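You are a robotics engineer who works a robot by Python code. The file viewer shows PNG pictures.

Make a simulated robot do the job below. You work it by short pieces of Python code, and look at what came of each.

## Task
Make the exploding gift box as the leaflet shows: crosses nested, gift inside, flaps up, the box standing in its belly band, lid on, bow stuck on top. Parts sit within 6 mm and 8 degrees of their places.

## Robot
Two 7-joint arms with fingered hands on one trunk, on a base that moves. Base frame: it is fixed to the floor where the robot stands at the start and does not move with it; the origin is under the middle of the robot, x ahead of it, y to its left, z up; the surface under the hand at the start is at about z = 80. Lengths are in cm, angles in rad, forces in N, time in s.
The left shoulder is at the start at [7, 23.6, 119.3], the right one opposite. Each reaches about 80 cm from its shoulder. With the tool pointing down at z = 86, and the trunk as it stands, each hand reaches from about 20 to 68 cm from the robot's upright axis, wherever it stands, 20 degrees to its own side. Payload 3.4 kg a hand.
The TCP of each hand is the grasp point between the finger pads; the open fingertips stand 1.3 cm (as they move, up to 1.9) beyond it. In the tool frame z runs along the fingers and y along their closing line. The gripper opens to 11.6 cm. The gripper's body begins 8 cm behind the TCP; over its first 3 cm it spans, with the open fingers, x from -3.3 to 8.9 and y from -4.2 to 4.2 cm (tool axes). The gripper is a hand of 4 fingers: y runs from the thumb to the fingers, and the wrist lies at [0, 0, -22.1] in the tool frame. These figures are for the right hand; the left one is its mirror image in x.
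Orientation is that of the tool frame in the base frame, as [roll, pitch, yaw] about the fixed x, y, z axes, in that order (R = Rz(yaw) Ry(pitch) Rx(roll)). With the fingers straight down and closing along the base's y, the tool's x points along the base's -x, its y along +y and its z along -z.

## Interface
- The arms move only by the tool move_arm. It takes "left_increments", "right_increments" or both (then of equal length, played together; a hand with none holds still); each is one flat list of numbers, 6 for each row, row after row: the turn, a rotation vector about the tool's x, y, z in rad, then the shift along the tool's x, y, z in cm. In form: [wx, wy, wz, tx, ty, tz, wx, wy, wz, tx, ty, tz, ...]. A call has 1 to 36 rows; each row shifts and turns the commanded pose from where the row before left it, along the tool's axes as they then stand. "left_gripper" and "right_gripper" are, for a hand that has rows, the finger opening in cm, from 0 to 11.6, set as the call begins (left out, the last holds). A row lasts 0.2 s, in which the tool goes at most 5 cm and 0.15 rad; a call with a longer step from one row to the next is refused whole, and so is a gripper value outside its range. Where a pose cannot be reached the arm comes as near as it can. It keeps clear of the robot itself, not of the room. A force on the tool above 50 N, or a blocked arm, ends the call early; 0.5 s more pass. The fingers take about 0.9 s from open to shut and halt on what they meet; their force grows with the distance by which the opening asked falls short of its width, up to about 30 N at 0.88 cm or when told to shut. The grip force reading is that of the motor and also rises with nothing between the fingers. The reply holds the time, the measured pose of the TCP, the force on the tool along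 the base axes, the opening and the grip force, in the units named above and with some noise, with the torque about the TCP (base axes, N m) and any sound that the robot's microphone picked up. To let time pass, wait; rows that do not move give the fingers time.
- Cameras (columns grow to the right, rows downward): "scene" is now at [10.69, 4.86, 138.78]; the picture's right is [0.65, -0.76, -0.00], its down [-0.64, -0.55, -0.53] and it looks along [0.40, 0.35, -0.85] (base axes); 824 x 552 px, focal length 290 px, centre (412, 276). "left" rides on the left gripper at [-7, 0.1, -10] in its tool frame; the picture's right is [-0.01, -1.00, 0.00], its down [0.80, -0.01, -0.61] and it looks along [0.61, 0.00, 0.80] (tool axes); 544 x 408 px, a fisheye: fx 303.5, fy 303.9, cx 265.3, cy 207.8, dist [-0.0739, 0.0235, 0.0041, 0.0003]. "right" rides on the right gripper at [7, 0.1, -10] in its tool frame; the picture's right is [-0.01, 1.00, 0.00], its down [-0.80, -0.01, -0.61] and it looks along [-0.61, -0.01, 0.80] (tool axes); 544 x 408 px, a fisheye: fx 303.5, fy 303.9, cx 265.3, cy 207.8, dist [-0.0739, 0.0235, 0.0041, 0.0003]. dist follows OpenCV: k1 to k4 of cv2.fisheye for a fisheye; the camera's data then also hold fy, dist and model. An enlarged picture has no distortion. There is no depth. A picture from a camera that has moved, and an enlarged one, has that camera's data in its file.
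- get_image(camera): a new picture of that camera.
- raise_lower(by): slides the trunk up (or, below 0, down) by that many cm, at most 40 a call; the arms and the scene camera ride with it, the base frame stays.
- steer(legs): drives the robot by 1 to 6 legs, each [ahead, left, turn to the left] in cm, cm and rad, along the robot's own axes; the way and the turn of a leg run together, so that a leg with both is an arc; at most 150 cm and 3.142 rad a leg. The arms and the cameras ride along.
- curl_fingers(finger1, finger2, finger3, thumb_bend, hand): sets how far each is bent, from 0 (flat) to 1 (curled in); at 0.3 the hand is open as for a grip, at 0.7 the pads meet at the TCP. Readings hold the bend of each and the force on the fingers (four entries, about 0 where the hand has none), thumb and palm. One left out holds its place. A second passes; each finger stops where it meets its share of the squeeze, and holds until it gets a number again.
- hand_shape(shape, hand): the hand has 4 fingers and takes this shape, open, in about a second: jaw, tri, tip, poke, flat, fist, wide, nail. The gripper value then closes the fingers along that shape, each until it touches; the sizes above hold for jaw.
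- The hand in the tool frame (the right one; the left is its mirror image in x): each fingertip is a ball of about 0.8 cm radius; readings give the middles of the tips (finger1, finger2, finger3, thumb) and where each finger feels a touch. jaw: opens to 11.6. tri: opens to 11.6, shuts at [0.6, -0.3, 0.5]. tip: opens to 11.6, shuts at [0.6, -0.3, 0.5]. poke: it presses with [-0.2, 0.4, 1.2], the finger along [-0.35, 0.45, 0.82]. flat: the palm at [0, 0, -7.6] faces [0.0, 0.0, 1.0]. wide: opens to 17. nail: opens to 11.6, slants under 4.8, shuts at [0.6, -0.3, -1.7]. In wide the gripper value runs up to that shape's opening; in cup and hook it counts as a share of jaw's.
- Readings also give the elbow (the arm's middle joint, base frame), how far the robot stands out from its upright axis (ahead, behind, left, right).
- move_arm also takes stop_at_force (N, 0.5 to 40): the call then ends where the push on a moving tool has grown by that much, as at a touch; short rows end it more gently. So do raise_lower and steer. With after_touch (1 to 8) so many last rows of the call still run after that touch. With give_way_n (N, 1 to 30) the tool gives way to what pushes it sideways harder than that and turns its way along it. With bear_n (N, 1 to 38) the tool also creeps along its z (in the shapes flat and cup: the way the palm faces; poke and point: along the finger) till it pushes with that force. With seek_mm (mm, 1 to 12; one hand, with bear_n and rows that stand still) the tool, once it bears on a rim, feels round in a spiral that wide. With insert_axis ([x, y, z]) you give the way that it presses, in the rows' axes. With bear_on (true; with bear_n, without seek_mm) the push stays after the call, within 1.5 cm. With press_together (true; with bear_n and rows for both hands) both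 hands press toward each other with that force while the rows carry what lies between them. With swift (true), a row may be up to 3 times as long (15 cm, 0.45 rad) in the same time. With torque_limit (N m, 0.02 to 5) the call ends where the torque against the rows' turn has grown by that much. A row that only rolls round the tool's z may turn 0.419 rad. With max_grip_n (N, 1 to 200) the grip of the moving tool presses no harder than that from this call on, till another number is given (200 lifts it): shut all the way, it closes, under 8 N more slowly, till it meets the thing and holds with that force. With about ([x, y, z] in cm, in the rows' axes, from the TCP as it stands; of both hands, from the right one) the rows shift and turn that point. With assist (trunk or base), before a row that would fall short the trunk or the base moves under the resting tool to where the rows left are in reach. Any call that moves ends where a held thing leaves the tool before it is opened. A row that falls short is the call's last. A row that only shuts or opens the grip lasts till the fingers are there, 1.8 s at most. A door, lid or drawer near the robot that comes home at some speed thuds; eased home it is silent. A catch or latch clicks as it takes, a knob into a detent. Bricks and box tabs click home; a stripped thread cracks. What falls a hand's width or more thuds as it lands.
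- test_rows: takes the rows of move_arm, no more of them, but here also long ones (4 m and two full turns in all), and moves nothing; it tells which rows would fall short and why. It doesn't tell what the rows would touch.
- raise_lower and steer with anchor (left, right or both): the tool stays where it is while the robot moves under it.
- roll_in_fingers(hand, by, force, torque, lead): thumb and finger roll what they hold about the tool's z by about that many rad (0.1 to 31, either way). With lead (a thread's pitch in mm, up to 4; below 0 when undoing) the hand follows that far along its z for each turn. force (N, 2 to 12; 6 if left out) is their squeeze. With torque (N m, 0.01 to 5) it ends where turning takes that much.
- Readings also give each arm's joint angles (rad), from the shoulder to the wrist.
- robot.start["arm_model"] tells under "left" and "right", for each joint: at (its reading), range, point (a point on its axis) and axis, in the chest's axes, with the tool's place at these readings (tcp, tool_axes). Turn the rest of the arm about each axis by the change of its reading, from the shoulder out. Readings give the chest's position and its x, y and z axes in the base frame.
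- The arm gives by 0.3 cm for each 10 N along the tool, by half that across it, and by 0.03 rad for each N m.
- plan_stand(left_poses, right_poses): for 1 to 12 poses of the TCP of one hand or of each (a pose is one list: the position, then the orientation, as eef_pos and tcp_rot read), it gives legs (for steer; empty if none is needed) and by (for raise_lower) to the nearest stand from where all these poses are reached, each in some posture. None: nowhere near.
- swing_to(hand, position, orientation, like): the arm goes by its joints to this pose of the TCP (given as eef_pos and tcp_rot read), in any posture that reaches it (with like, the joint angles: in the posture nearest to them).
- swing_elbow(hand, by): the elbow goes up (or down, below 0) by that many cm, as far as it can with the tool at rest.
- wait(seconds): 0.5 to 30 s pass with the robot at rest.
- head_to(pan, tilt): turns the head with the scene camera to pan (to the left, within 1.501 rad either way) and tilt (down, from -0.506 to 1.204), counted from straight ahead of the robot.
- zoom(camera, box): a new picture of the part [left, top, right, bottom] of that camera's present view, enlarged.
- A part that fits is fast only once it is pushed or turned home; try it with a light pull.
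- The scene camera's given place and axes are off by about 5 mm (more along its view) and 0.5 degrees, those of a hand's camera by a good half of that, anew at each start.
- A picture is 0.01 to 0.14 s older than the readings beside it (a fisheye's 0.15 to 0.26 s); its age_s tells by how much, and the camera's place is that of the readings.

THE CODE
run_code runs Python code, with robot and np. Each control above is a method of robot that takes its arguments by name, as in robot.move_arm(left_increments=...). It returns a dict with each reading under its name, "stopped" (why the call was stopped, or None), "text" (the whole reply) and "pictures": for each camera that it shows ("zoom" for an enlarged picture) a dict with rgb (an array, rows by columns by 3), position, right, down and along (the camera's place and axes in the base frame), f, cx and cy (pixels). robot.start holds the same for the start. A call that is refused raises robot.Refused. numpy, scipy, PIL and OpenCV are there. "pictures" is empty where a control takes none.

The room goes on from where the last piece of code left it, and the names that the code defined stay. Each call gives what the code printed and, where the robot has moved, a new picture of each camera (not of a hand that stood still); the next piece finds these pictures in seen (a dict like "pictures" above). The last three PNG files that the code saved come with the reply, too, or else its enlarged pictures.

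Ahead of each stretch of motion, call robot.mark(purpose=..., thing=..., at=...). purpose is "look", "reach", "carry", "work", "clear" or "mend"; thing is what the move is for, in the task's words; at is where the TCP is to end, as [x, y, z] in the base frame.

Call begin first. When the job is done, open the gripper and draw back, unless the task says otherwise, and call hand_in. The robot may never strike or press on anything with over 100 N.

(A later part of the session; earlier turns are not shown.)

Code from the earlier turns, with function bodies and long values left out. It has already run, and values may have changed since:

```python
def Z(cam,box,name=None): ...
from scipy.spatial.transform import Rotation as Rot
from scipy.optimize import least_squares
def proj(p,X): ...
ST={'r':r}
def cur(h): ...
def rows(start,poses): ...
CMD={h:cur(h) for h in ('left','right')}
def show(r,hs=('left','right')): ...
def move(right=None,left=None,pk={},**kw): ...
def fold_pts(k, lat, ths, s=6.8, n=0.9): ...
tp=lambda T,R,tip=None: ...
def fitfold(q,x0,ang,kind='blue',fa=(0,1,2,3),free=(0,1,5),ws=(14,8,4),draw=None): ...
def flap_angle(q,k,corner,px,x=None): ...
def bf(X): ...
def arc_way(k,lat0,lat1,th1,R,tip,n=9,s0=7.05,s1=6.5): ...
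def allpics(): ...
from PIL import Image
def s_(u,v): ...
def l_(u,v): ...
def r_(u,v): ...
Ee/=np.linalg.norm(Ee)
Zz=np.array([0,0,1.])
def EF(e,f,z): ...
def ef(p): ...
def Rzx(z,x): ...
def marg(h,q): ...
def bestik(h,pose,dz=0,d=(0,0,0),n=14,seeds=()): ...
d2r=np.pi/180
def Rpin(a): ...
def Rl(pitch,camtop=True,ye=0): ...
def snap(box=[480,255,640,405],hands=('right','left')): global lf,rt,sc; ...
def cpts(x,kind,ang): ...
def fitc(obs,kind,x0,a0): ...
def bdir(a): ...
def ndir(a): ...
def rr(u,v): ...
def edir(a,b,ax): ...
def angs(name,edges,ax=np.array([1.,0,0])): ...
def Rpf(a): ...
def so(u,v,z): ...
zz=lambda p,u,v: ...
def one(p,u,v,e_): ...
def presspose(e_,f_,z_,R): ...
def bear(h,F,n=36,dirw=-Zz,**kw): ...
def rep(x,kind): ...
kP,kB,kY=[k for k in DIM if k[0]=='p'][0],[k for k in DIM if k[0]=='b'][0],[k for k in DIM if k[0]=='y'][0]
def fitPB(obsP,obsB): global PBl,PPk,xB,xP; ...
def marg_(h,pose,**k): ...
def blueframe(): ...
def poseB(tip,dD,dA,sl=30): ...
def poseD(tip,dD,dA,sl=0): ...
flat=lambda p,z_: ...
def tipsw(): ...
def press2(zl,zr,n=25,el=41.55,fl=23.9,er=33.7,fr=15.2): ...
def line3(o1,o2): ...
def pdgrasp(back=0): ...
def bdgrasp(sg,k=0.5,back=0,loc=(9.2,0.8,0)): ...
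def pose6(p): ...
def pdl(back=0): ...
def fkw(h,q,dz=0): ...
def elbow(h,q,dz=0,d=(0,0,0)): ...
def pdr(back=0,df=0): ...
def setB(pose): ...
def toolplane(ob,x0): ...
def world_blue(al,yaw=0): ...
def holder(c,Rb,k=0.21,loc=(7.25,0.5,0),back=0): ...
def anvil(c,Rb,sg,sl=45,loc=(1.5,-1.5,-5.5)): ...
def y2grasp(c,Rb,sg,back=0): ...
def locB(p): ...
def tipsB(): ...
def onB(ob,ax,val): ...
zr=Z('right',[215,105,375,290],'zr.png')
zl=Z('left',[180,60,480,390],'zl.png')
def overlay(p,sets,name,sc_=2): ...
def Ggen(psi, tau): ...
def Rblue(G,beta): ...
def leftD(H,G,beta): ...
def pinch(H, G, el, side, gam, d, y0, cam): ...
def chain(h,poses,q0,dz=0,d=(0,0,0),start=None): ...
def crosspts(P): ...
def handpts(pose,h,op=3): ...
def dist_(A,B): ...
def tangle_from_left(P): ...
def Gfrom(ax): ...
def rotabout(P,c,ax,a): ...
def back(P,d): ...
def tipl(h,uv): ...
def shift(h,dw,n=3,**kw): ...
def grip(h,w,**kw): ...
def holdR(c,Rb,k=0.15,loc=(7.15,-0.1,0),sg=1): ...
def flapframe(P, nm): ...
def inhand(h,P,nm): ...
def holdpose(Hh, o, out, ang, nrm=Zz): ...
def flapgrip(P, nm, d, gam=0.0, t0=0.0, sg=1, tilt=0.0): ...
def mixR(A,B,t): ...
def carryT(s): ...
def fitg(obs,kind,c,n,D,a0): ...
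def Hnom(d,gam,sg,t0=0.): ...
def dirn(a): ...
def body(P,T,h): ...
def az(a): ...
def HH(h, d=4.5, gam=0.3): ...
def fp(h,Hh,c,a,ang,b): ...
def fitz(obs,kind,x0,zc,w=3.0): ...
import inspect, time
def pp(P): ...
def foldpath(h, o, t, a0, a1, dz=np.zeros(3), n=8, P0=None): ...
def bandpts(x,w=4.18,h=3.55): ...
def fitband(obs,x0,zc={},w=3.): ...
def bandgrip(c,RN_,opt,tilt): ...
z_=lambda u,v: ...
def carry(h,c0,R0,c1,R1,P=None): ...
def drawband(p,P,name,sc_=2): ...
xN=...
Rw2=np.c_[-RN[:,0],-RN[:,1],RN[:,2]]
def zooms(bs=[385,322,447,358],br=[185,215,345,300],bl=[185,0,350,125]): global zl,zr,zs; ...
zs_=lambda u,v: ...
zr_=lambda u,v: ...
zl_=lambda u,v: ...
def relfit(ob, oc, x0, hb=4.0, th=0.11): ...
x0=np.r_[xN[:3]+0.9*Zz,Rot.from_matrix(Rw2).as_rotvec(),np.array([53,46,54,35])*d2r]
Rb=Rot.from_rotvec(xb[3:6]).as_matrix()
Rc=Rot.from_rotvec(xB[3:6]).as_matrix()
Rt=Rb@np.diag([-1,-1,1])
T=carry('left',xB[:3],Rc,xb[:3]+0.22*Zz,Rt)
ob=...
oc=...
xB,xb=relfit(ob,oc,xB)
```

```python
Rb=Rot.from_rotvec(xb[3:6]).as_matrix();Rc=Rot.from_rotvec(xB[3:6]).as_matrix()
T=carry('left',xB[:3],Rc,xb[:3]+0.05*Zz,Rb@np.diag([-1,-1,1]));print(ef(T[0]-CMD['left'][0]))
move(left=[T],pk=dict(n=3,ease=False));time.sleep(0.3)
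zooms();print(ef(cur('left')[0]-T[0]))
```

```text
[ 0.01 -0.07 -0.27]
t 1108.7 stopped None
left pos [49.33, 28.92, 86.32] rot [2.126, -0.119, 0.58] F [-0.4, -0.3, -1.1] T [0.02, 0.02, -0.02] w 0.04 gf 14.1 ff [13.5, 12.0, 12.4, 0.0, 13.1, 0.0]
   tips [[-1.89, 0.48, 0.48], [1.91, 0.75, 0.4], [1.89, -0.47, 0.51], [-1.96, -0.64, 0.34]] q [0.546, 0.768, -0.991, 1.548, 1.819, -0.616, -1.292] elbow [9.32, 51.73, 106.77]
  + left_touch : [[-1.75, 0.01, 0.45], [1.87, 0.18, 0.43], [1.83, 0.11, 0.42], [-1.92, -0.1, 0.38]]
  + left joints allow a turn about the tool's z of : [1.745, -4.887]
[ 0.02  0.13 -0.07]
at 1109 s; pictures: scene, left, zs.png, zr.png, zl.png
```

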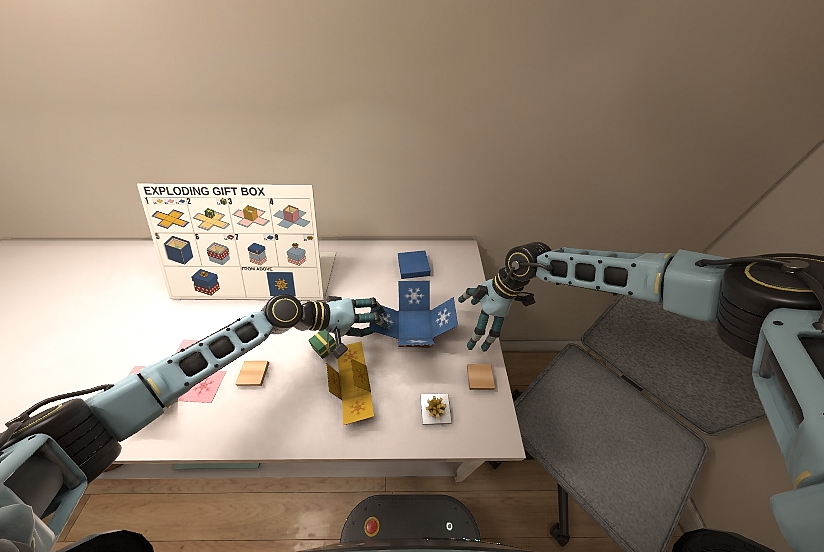

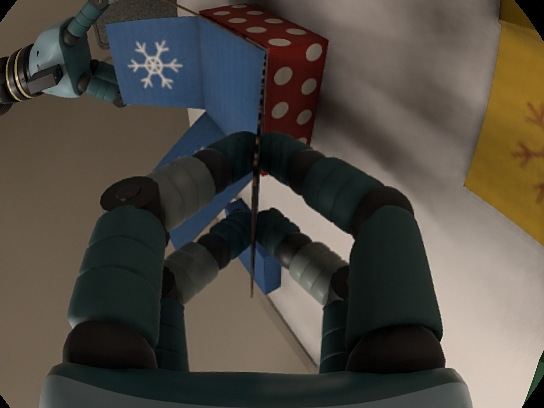

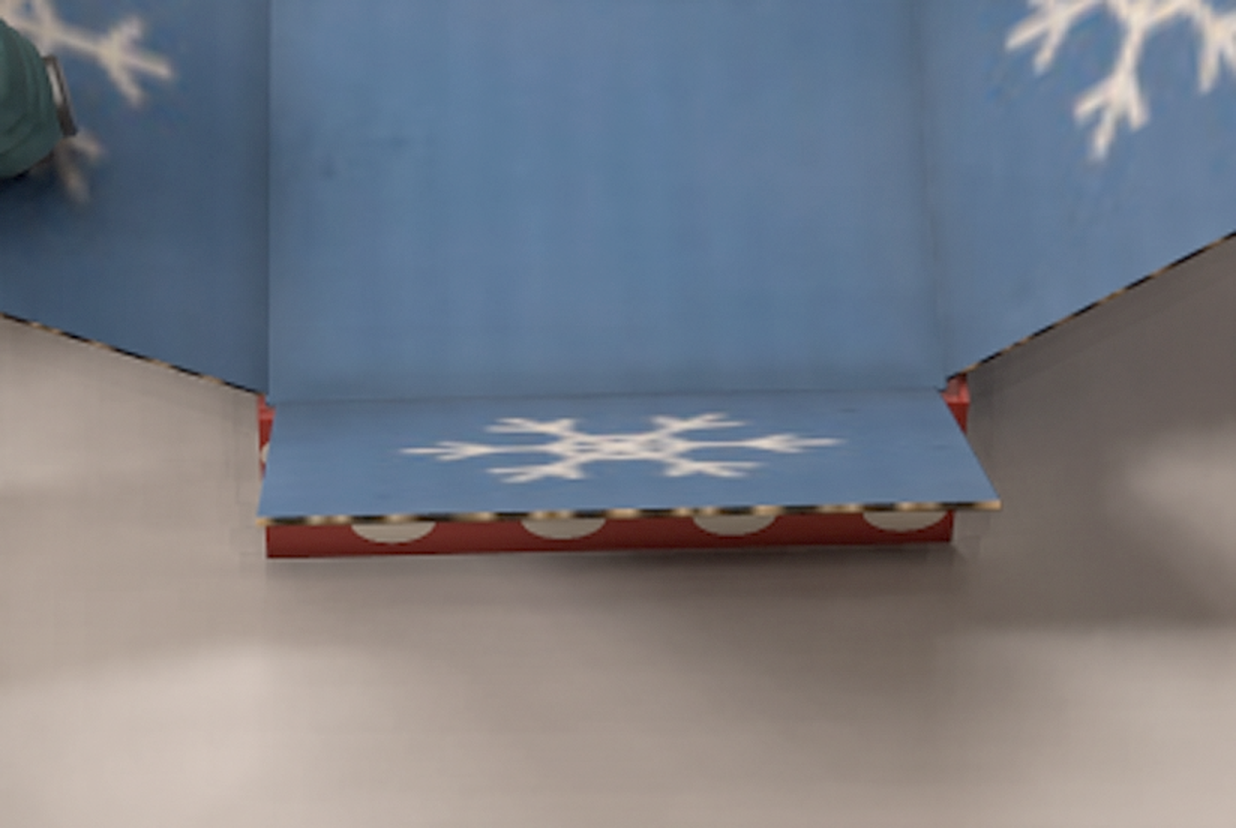

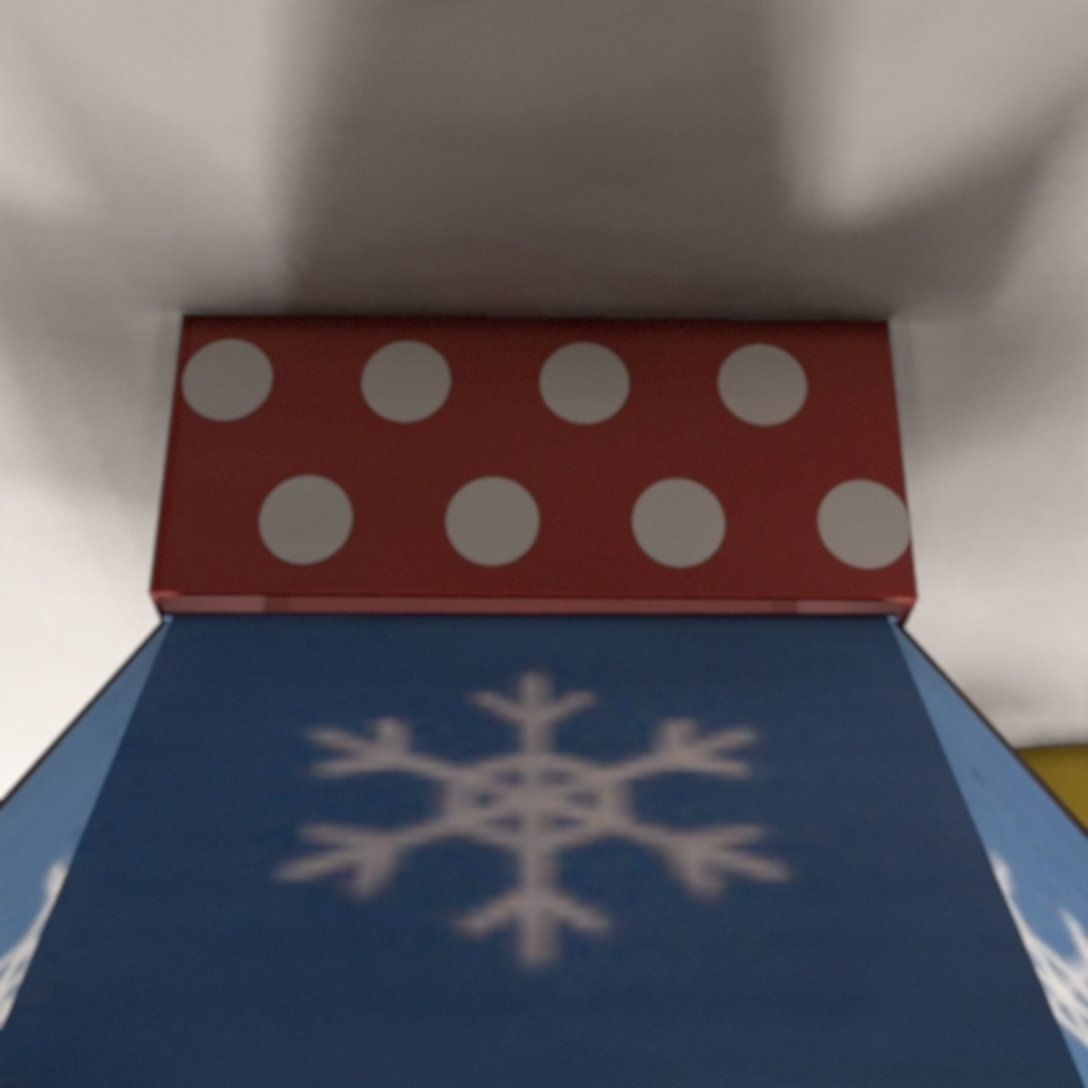

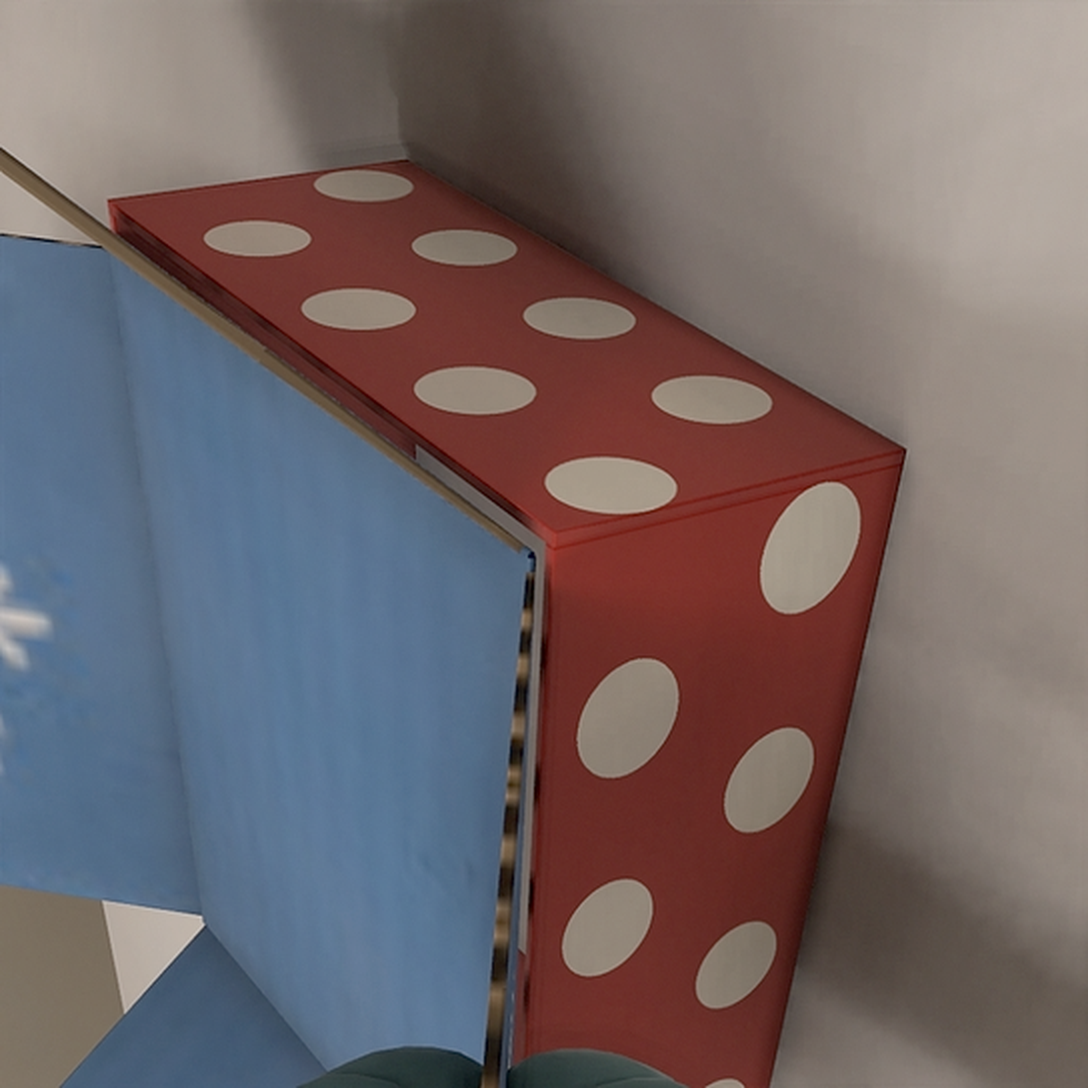

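```python
ob={'FR':[zr_(151,594)],'NR':[zr_(917,599),zl_(107,200),zs_(969,402)],'FRb':[zr_(184,315)],'NRb':[zr_(888,321),zl_(408,160),zs_(952,542)],'NL':[zl_(557,533),zs_(258,416)],'NLb':[zl_(907,450),zs_(267,557)]}
oc={'FRb':[zr_(161,616)],'NRb':[zr_(898,618)],'NLb':[zl_(538,552)],'FR':[zl_(205,921)],'NL':[zs_(267,402)],'NR':[zs_(948,387)],'DtC':[zs_(257,520)],'DtA':[zs_(1000,504)]}
xB,xb=relfit(ob,oc,xB)
```

```text
res [0.03 0.05 0.01 0.03 0.03 0.01 0.03 0.06 0.04 0.02 0.01 0.02 0.07 0.01 0.02 0.02 0.04 0.04 0.02 0.  ] band [-0.06 -0.05 -0.01]
{'FL': [3.96, 4.13, 0.07], 'FR': [4.01, -3.87, 0.09], 'NR': [-3.99, -3.91, 0.06], 'NL': [-4.04, 4.09, 0.04]} angles [52. 46. 53. 34.]
centre [-0.02  0.11  0.12] rot deg [-0.13 -0.18  0.34]
at 1109 s; pictures: none, as the robot has not moved
```

```python
Rb=Rot.from_rotvec(xb[3:6]).as_matrix();Rc=Rot.from_rotvec(xB[3:6]).as_matrix()
T=carry('left',xB[:3],Rc,xb[:3]+0.08*Zz,Rb@np.diag([-1,-1,1]));print(ef(T[0]-CMD['left'][0]))
move(left=[T],pk=dict(n=2,ease=False));time.sleep(0.4)
zooms();print(ef(cur('left')[0]-T[0]))
```

```text
[ 0.07 -0.12 -0.02]
t 1109.4 stopped None
left pos [49.29, 28.7, 86.42] rot [2.134, -0.119, 0.579] F [0.0, -0.3, -0.2] T [0.03, 0.0, -0.01] w 0.04 gf 14.8 ff [13.6, 12.0, 12.2, 0.0, 13.3, 0.0]
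   tips [[-1.89, 0.48, 0.48], [1.91, 0.75, 0.4], [1.89, -0.47, 0.51], [-1.96, -0.64, 0.34]] q [0.555, 0.766, -1.0, 1.553, 1.803, -0.616, -1.272] elbow [9.52, 51.39, 106.91]
  + left_touch : [[-1.74, -0.05, 0.46], [1.95, 0.22, 0.44], [1.81, 0.07, 0.53], [-1.92, -0.11, 0.34]]
  + left joints allow a turn about the tool's z of : [1.745, -4.887]
[-0.16  0.05  0.05]
at 1109 s; pictures: scene, zs.png, zr.png, zl.png
```

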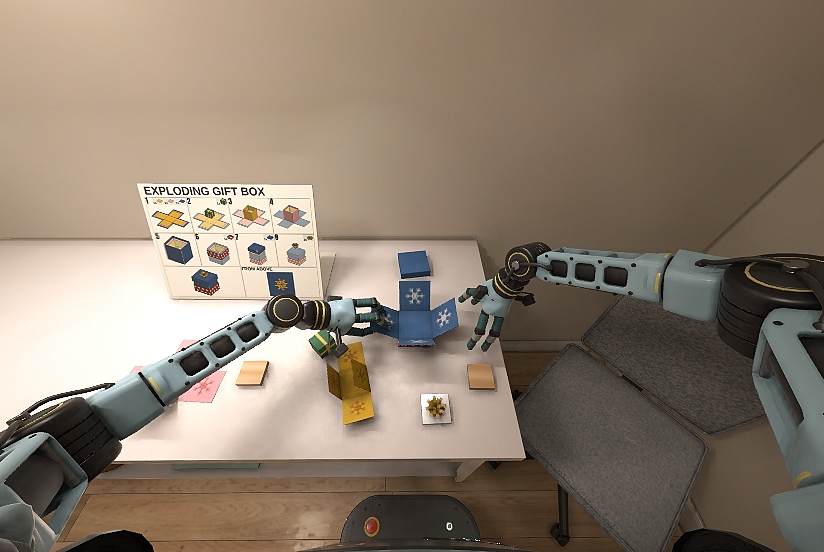

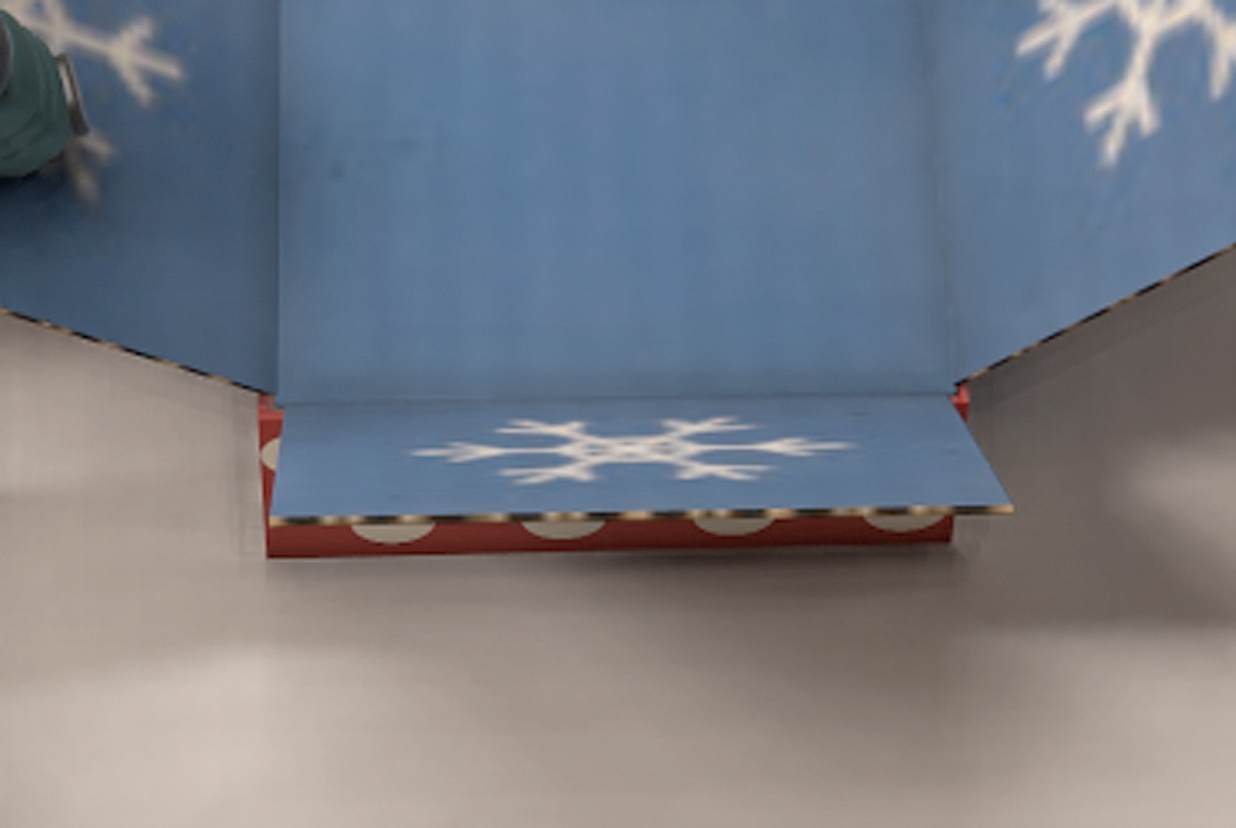

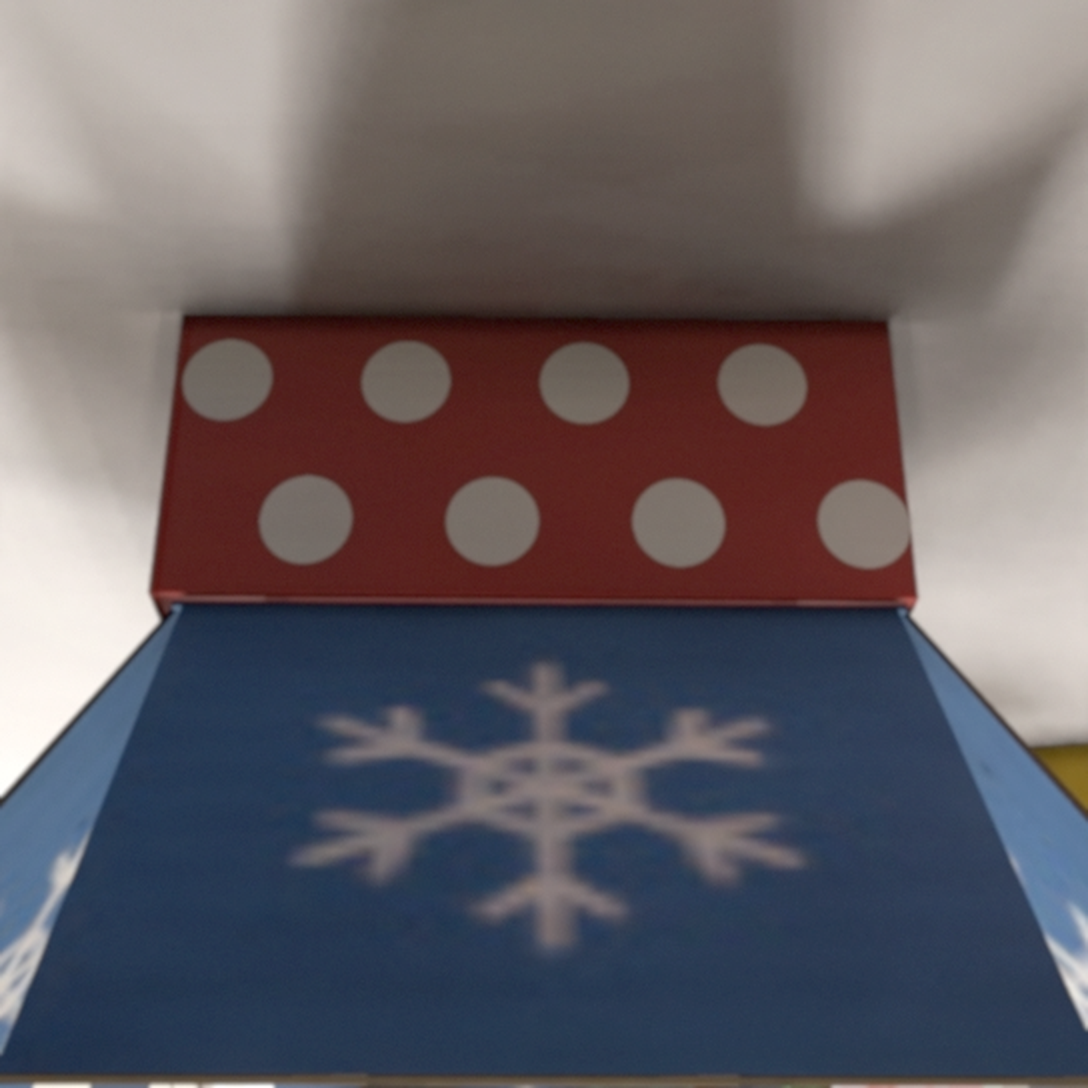

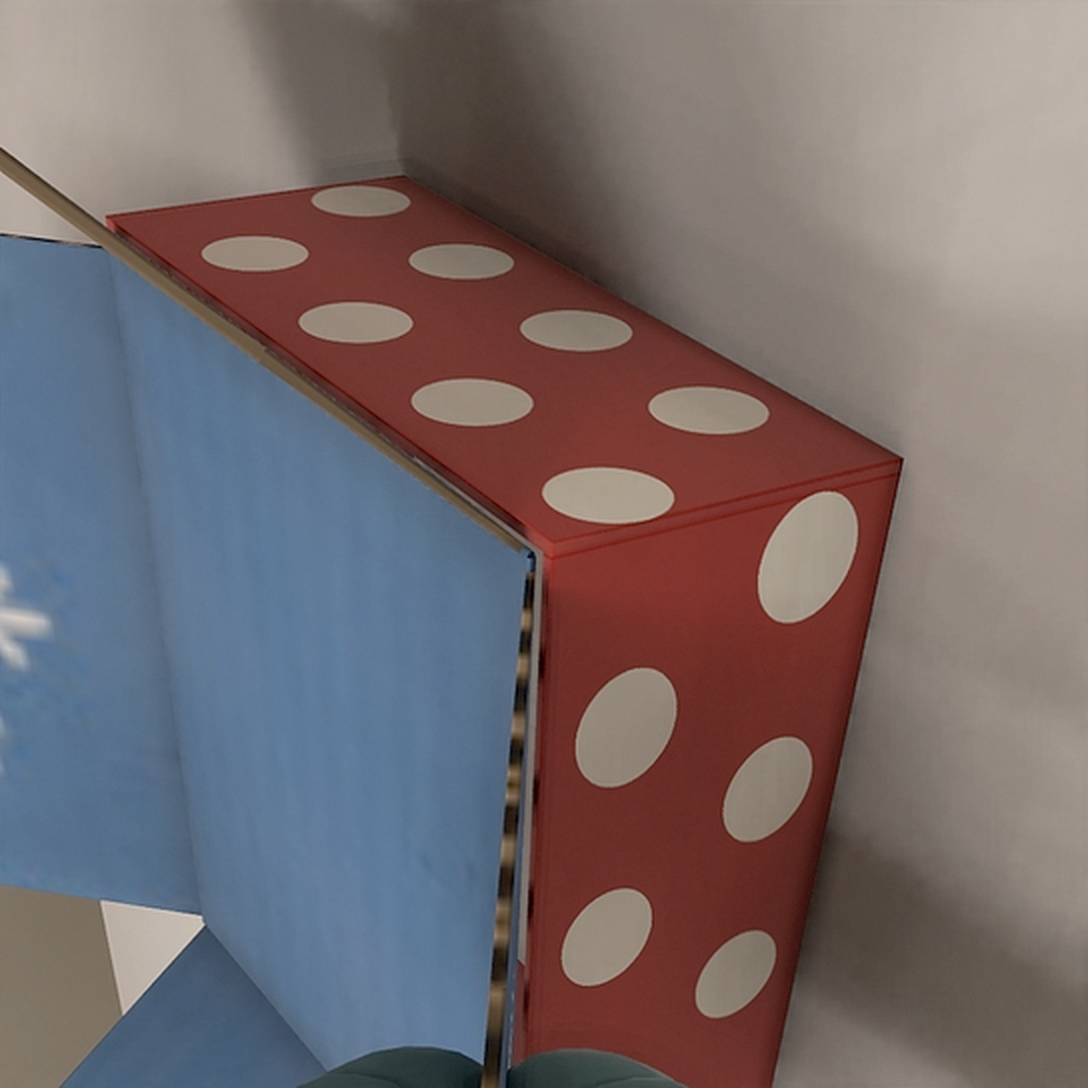

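```python
ob={'FR':[zr_(151,594)],'NR':[zr_(917,599),zl_(105,216),zs_(969,402)],'FRb':[zr_(184,315)],'NRb':[zr_(888,321),zl_(405,176),zs_(952,542)],'NL':[zl_(554,542),zs_(258,416)],'NLb':[zl_(904,459),zs_(267,557)]}
oc={'FRb':[zr_(171,605)],'NRb':[zr_(909,608)],'NLb':[zl_(538,552)],'FR':[zl_(205,921)],'NL':[zs_(276,403)],'NR':[zs_(957,393)],'DtC':[zs_(270,521)],'DtA':[zs_(1014,510)]}
xB,xb=relfit(ob,oc,xB)
def corners():
    ims=[]
    for cam,box in (('right',[195,250,235,290]),('right',[300,250,340,290]),('left',[248,32,288,72])):
        a=Z(cam,box)['rgb'].astype(float);ims.append((255*(a/255)**0.6).astype(np.uint8))
    Image.fromarray(np.hstack(ims)).save('c.png')
corners()
```

```text
res [0.04 0.04 0.02 0.01 0.02 0.01 0.01 0.02 0.02 0.03 0.04 0.03 0.04 0.02 0.01 0.03 0.01 0.04 0.03 0.02] band [ 0.15 -0.02 -0.  ]
{'FL': [3.93, 3.99, 0.04], 'FR': [3.92, -4.01, -0.0], 'NR': [-4.08, -4.0, -0.02], 'NL': [-4.07, 4.0, 0.02]} angles [53. 46. 53. 34.]
centre [-0.08 -0.01  0.06] rot deg [ 0.31 -0.12 -0.04]
at 1109 s; pictures: c.png
```

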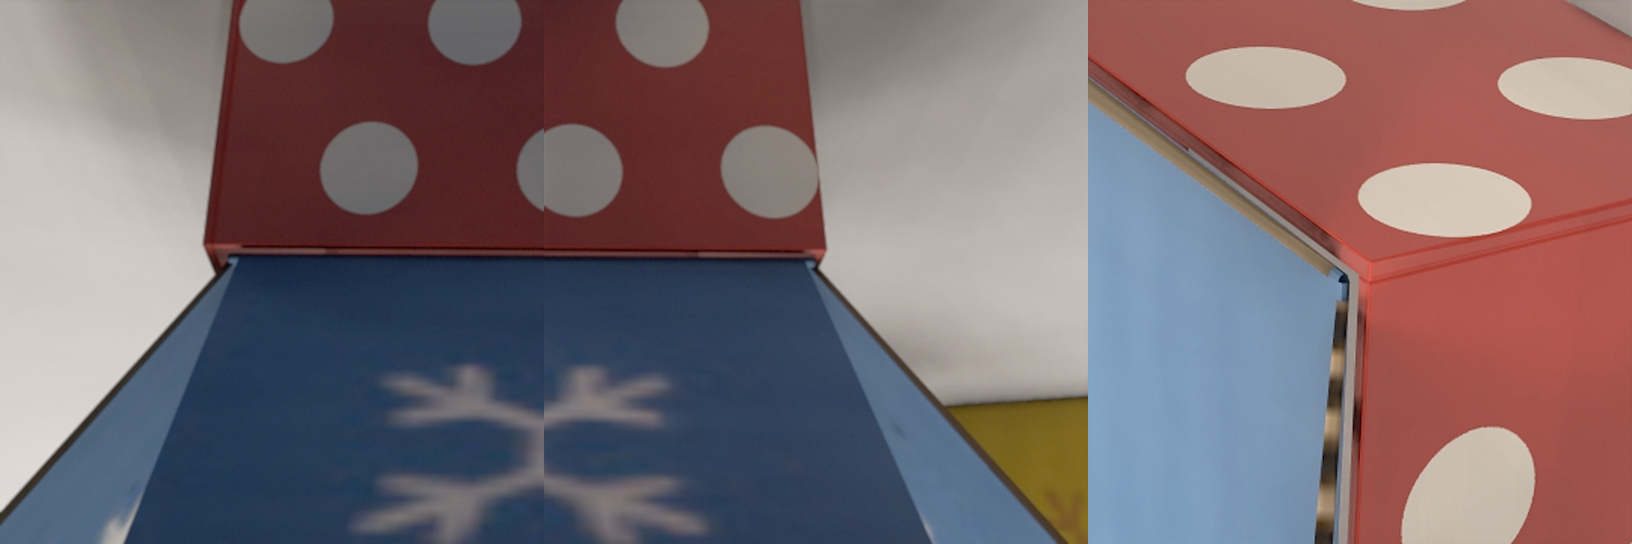

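```python
P=CMD['left'];T1=(P[0]+0.08*Ee,P[1]);T=(P[0]+0.08*Ee-0.19*Zz,P[1])
r=robot.move_arm(left_increments=rows(P,[T1,T1,T,T]));ST['r']=r;CMD['left']=T;show(r,('left',));time.sleep(0.4)
zooms();print(ef(cur('left')[0]-T[0]))
```

```text
t 1110.4 stopped None
left pos [49.51, 28.71, 86.33] rot [2.134, -0.119, 0.577] F [-0.2, 0.4, -0.5] T [-0.01, -0.02, -0.01] w 0.04 gf 14.0 ff [13.4, 12.1, 12.2, 0.0, 13.1, 0.0]
   tips [[-1.89, 0.48, 0.48], [1.91, 0.75, 0.4], [1.89, -0.47, 0.51], [-1.96, -0.64, 0.34]] q [0.557, 0.759, -0.998, 1.539, 1.806, -0.621, -1.283] elbow [9.62, 51.31, 106.7]
  + left_touch : [[-1.75, 0.02, 0.49], [1.87, 0.23, 0.39], [1.76, 0.1, 0.46], [-1.99, -0.19, 0.41]]
  + left joints allow a turn about the tool's z of : [1.745, -4.887]
[-0.03 -0.01  0.15]
at 1110 s; pictures: scene, zs.png, zr.png, zl.png
```

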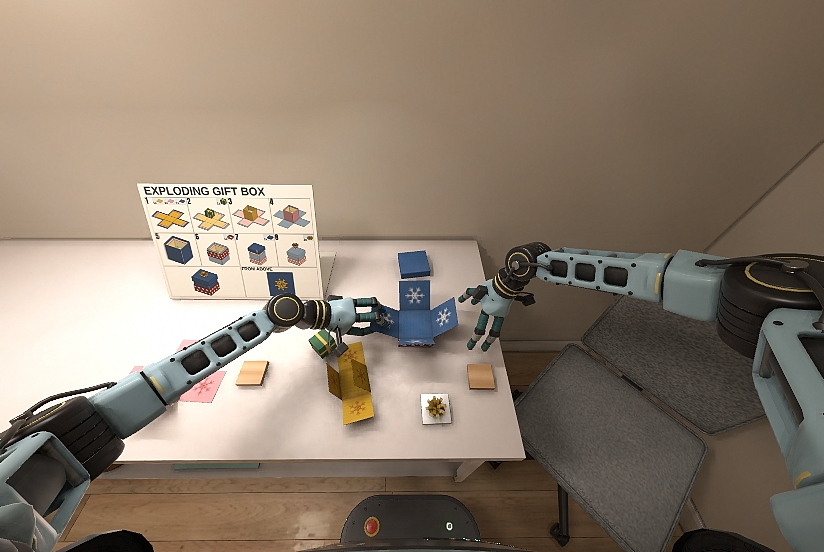

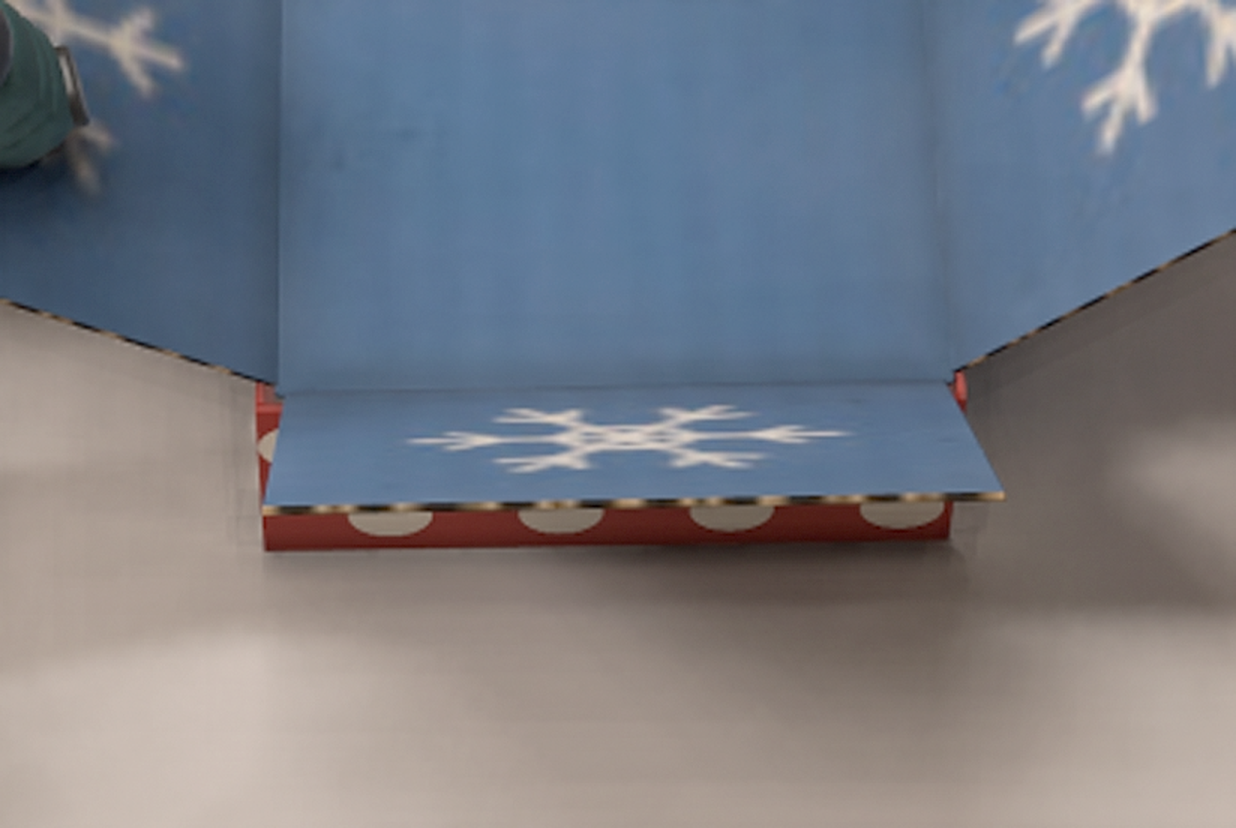

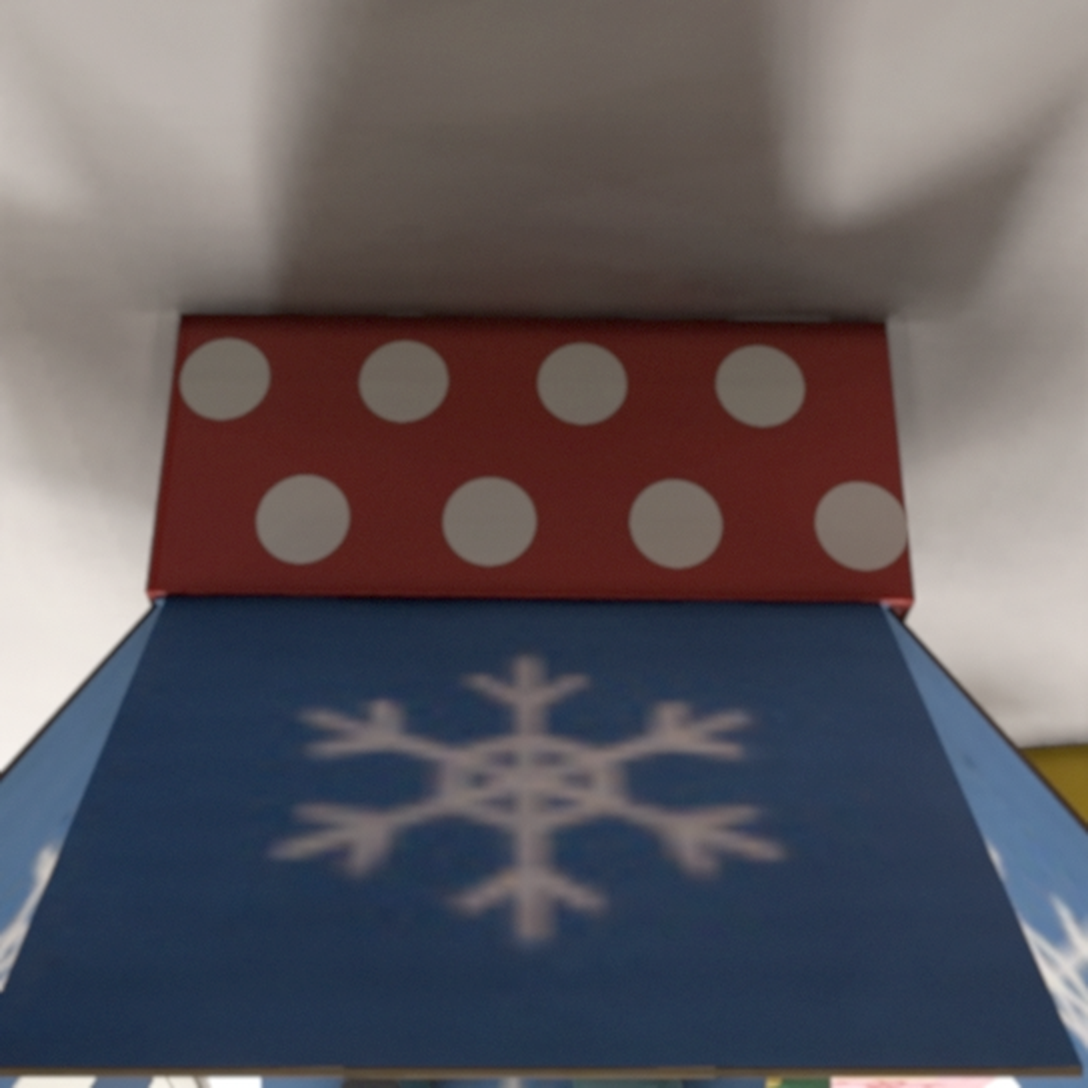

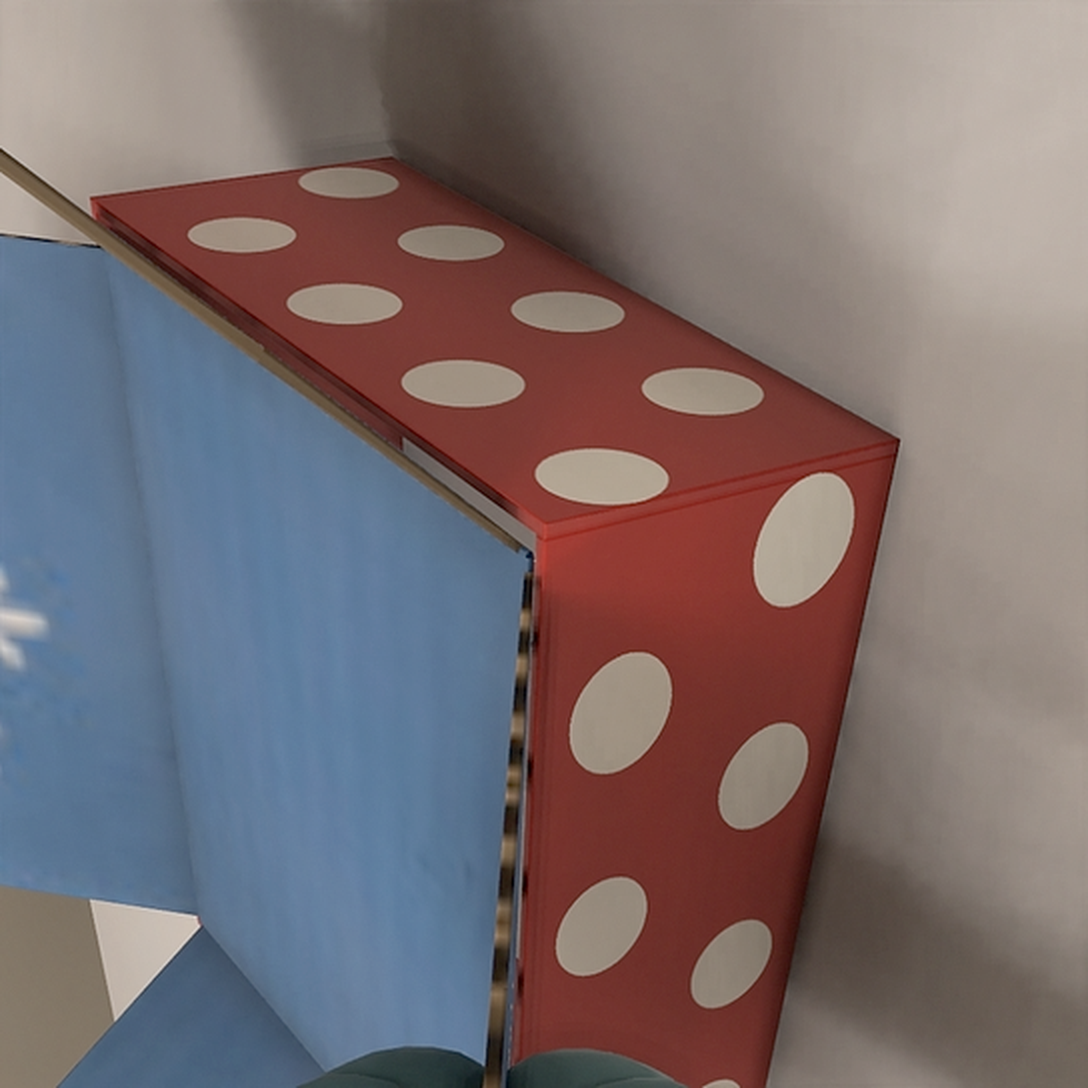

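```python
def corners():
    ims=[]
    for cam,box in (('right',[200,255,224,279]),('right',[308,255,332,279]),('left',[252,38,280,66])):
        a=Z(cam,box)['rgb'].astype(float);ims.append((255*(a/255)**0.6).astype(np.uint8))
    Image.fromarray(np.hstack(ims)).save('c.png')
corners()
ob={'FR':[zr_(147,594)],'NR':[zr_(914,600),zl_(90,197),zs_(966,397)],'FRb':[zr_(182,314)],'NRb':[zr_(886,323),zl_(393,157),zs_(949,538)],'NL':[zl_(547,525),zs_(256,408)],'NLb':[zl_(900,439),zs_(264,550)]}
oc={'FR':[zr_(156,604),zl_(199,921)],'NR':[zr_(890,608),zs_(954,380)],'NLb':[zl_(537,554)],'NL':[zs_(276,394)],'DtC':[zs_(264,511)],'DtA':[zs_(1005,496)]}
xB,xb=relfit(ob,oc,xB)
```

```text
res [0.02 0.03 0.03 0.01 0.01 0.03 0.03 0.02 0.04 0.02 0.03 0.03 0.01 0.01 0.   0.03 0.04 0.05 0.03 0.01] band [ 0.09  0.02 -0.  ]
{'FL': [4.08, 3.96, -0.11], 'FR': [4.08, -4.04, -0.09], 'NR': [-3.92, -4.04, -0.1], 'NL': [-3.92, 3.96, -0.13]} angles [52. 46. 53. 34.]
centre [ 0.08 -0.04 -0.05] rot deg [-0.16 -0.11 -0.01]
at 1110 s; pictures: c.png
```

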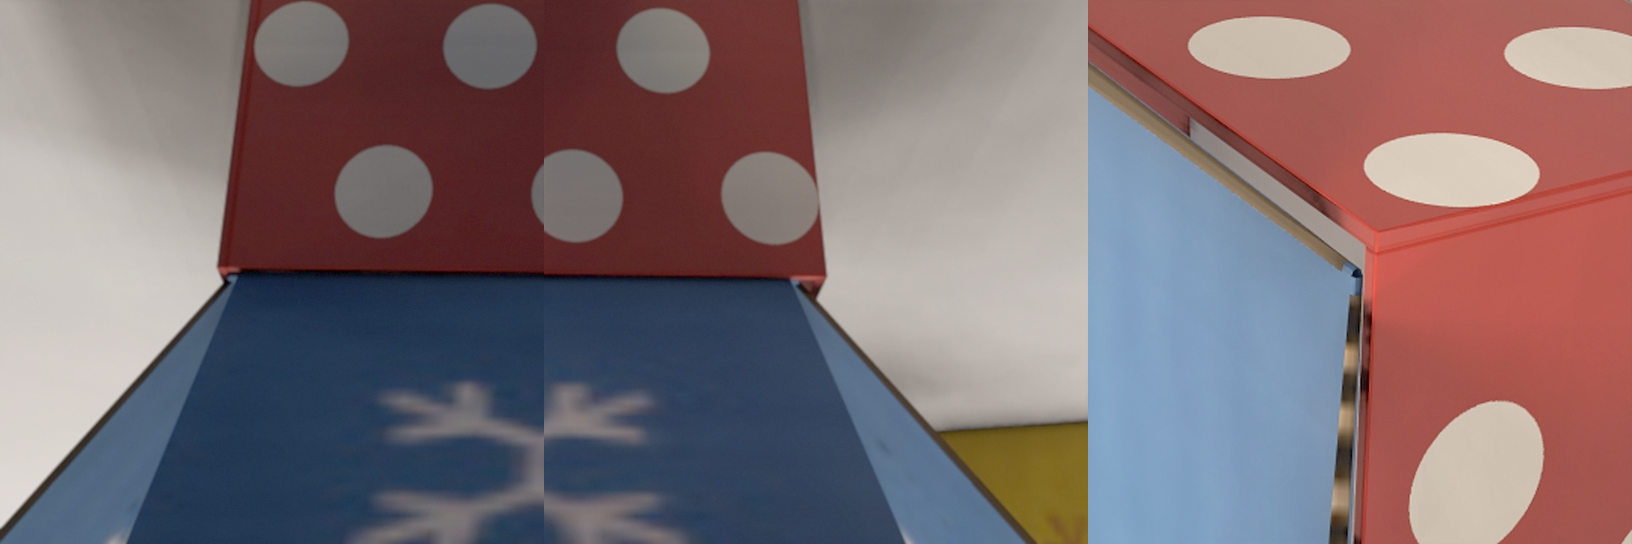

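```python
L2=back(CMD['left'],6.5);L2=(L2[0]+0.6*Zz,L2[1])
robot.mark(purpose='clear',thing='blue cross',at=list(map(float,L2[0])))
grip('left',1.2);grip('left',3.5)
move(left=[L2],pk=dict(step=2.5))
zooms();S=snap([330,270,490,380])
```

```text
left w 1.41 [0.1, 0.1, 0.0, 0.0, 0.0, 0.0] F [0.0, -0.9, 1.0] None
left w 3.55 [0.0, 0.1, 0.1, 0.0, 0.0, 0.0] F [-0.2, 0.4, 0.5] None
t 1114.1 stopped None
left pos [46.13, 33.2, 90.11] rot [2.135, -0.12, 0.576] F [-0.1, 0.5, 0.0] T [-0.01, 0.01, -0.02] w 3.56 gf 0.0 ff [0.0, 0.1, 0.1, 0.1, 0.1, 0.0]
   tips [[-1.91, 2.44, 0.45], [1.85, 2.55, 0.39], [1.93, -2.49, 0.41], [-1.83, -2.48, 0.5]] q [0.517, 0.974, -0.929, 1.71, 1.92, -0.658, -1.297] elbow [5.76, 54.66, 109.84]
  + left joints allow a turn about the tool's z of : [1.745, -4.887]
at 1114 s; pictures: scene, left, scene.png, right.png, left.png
```

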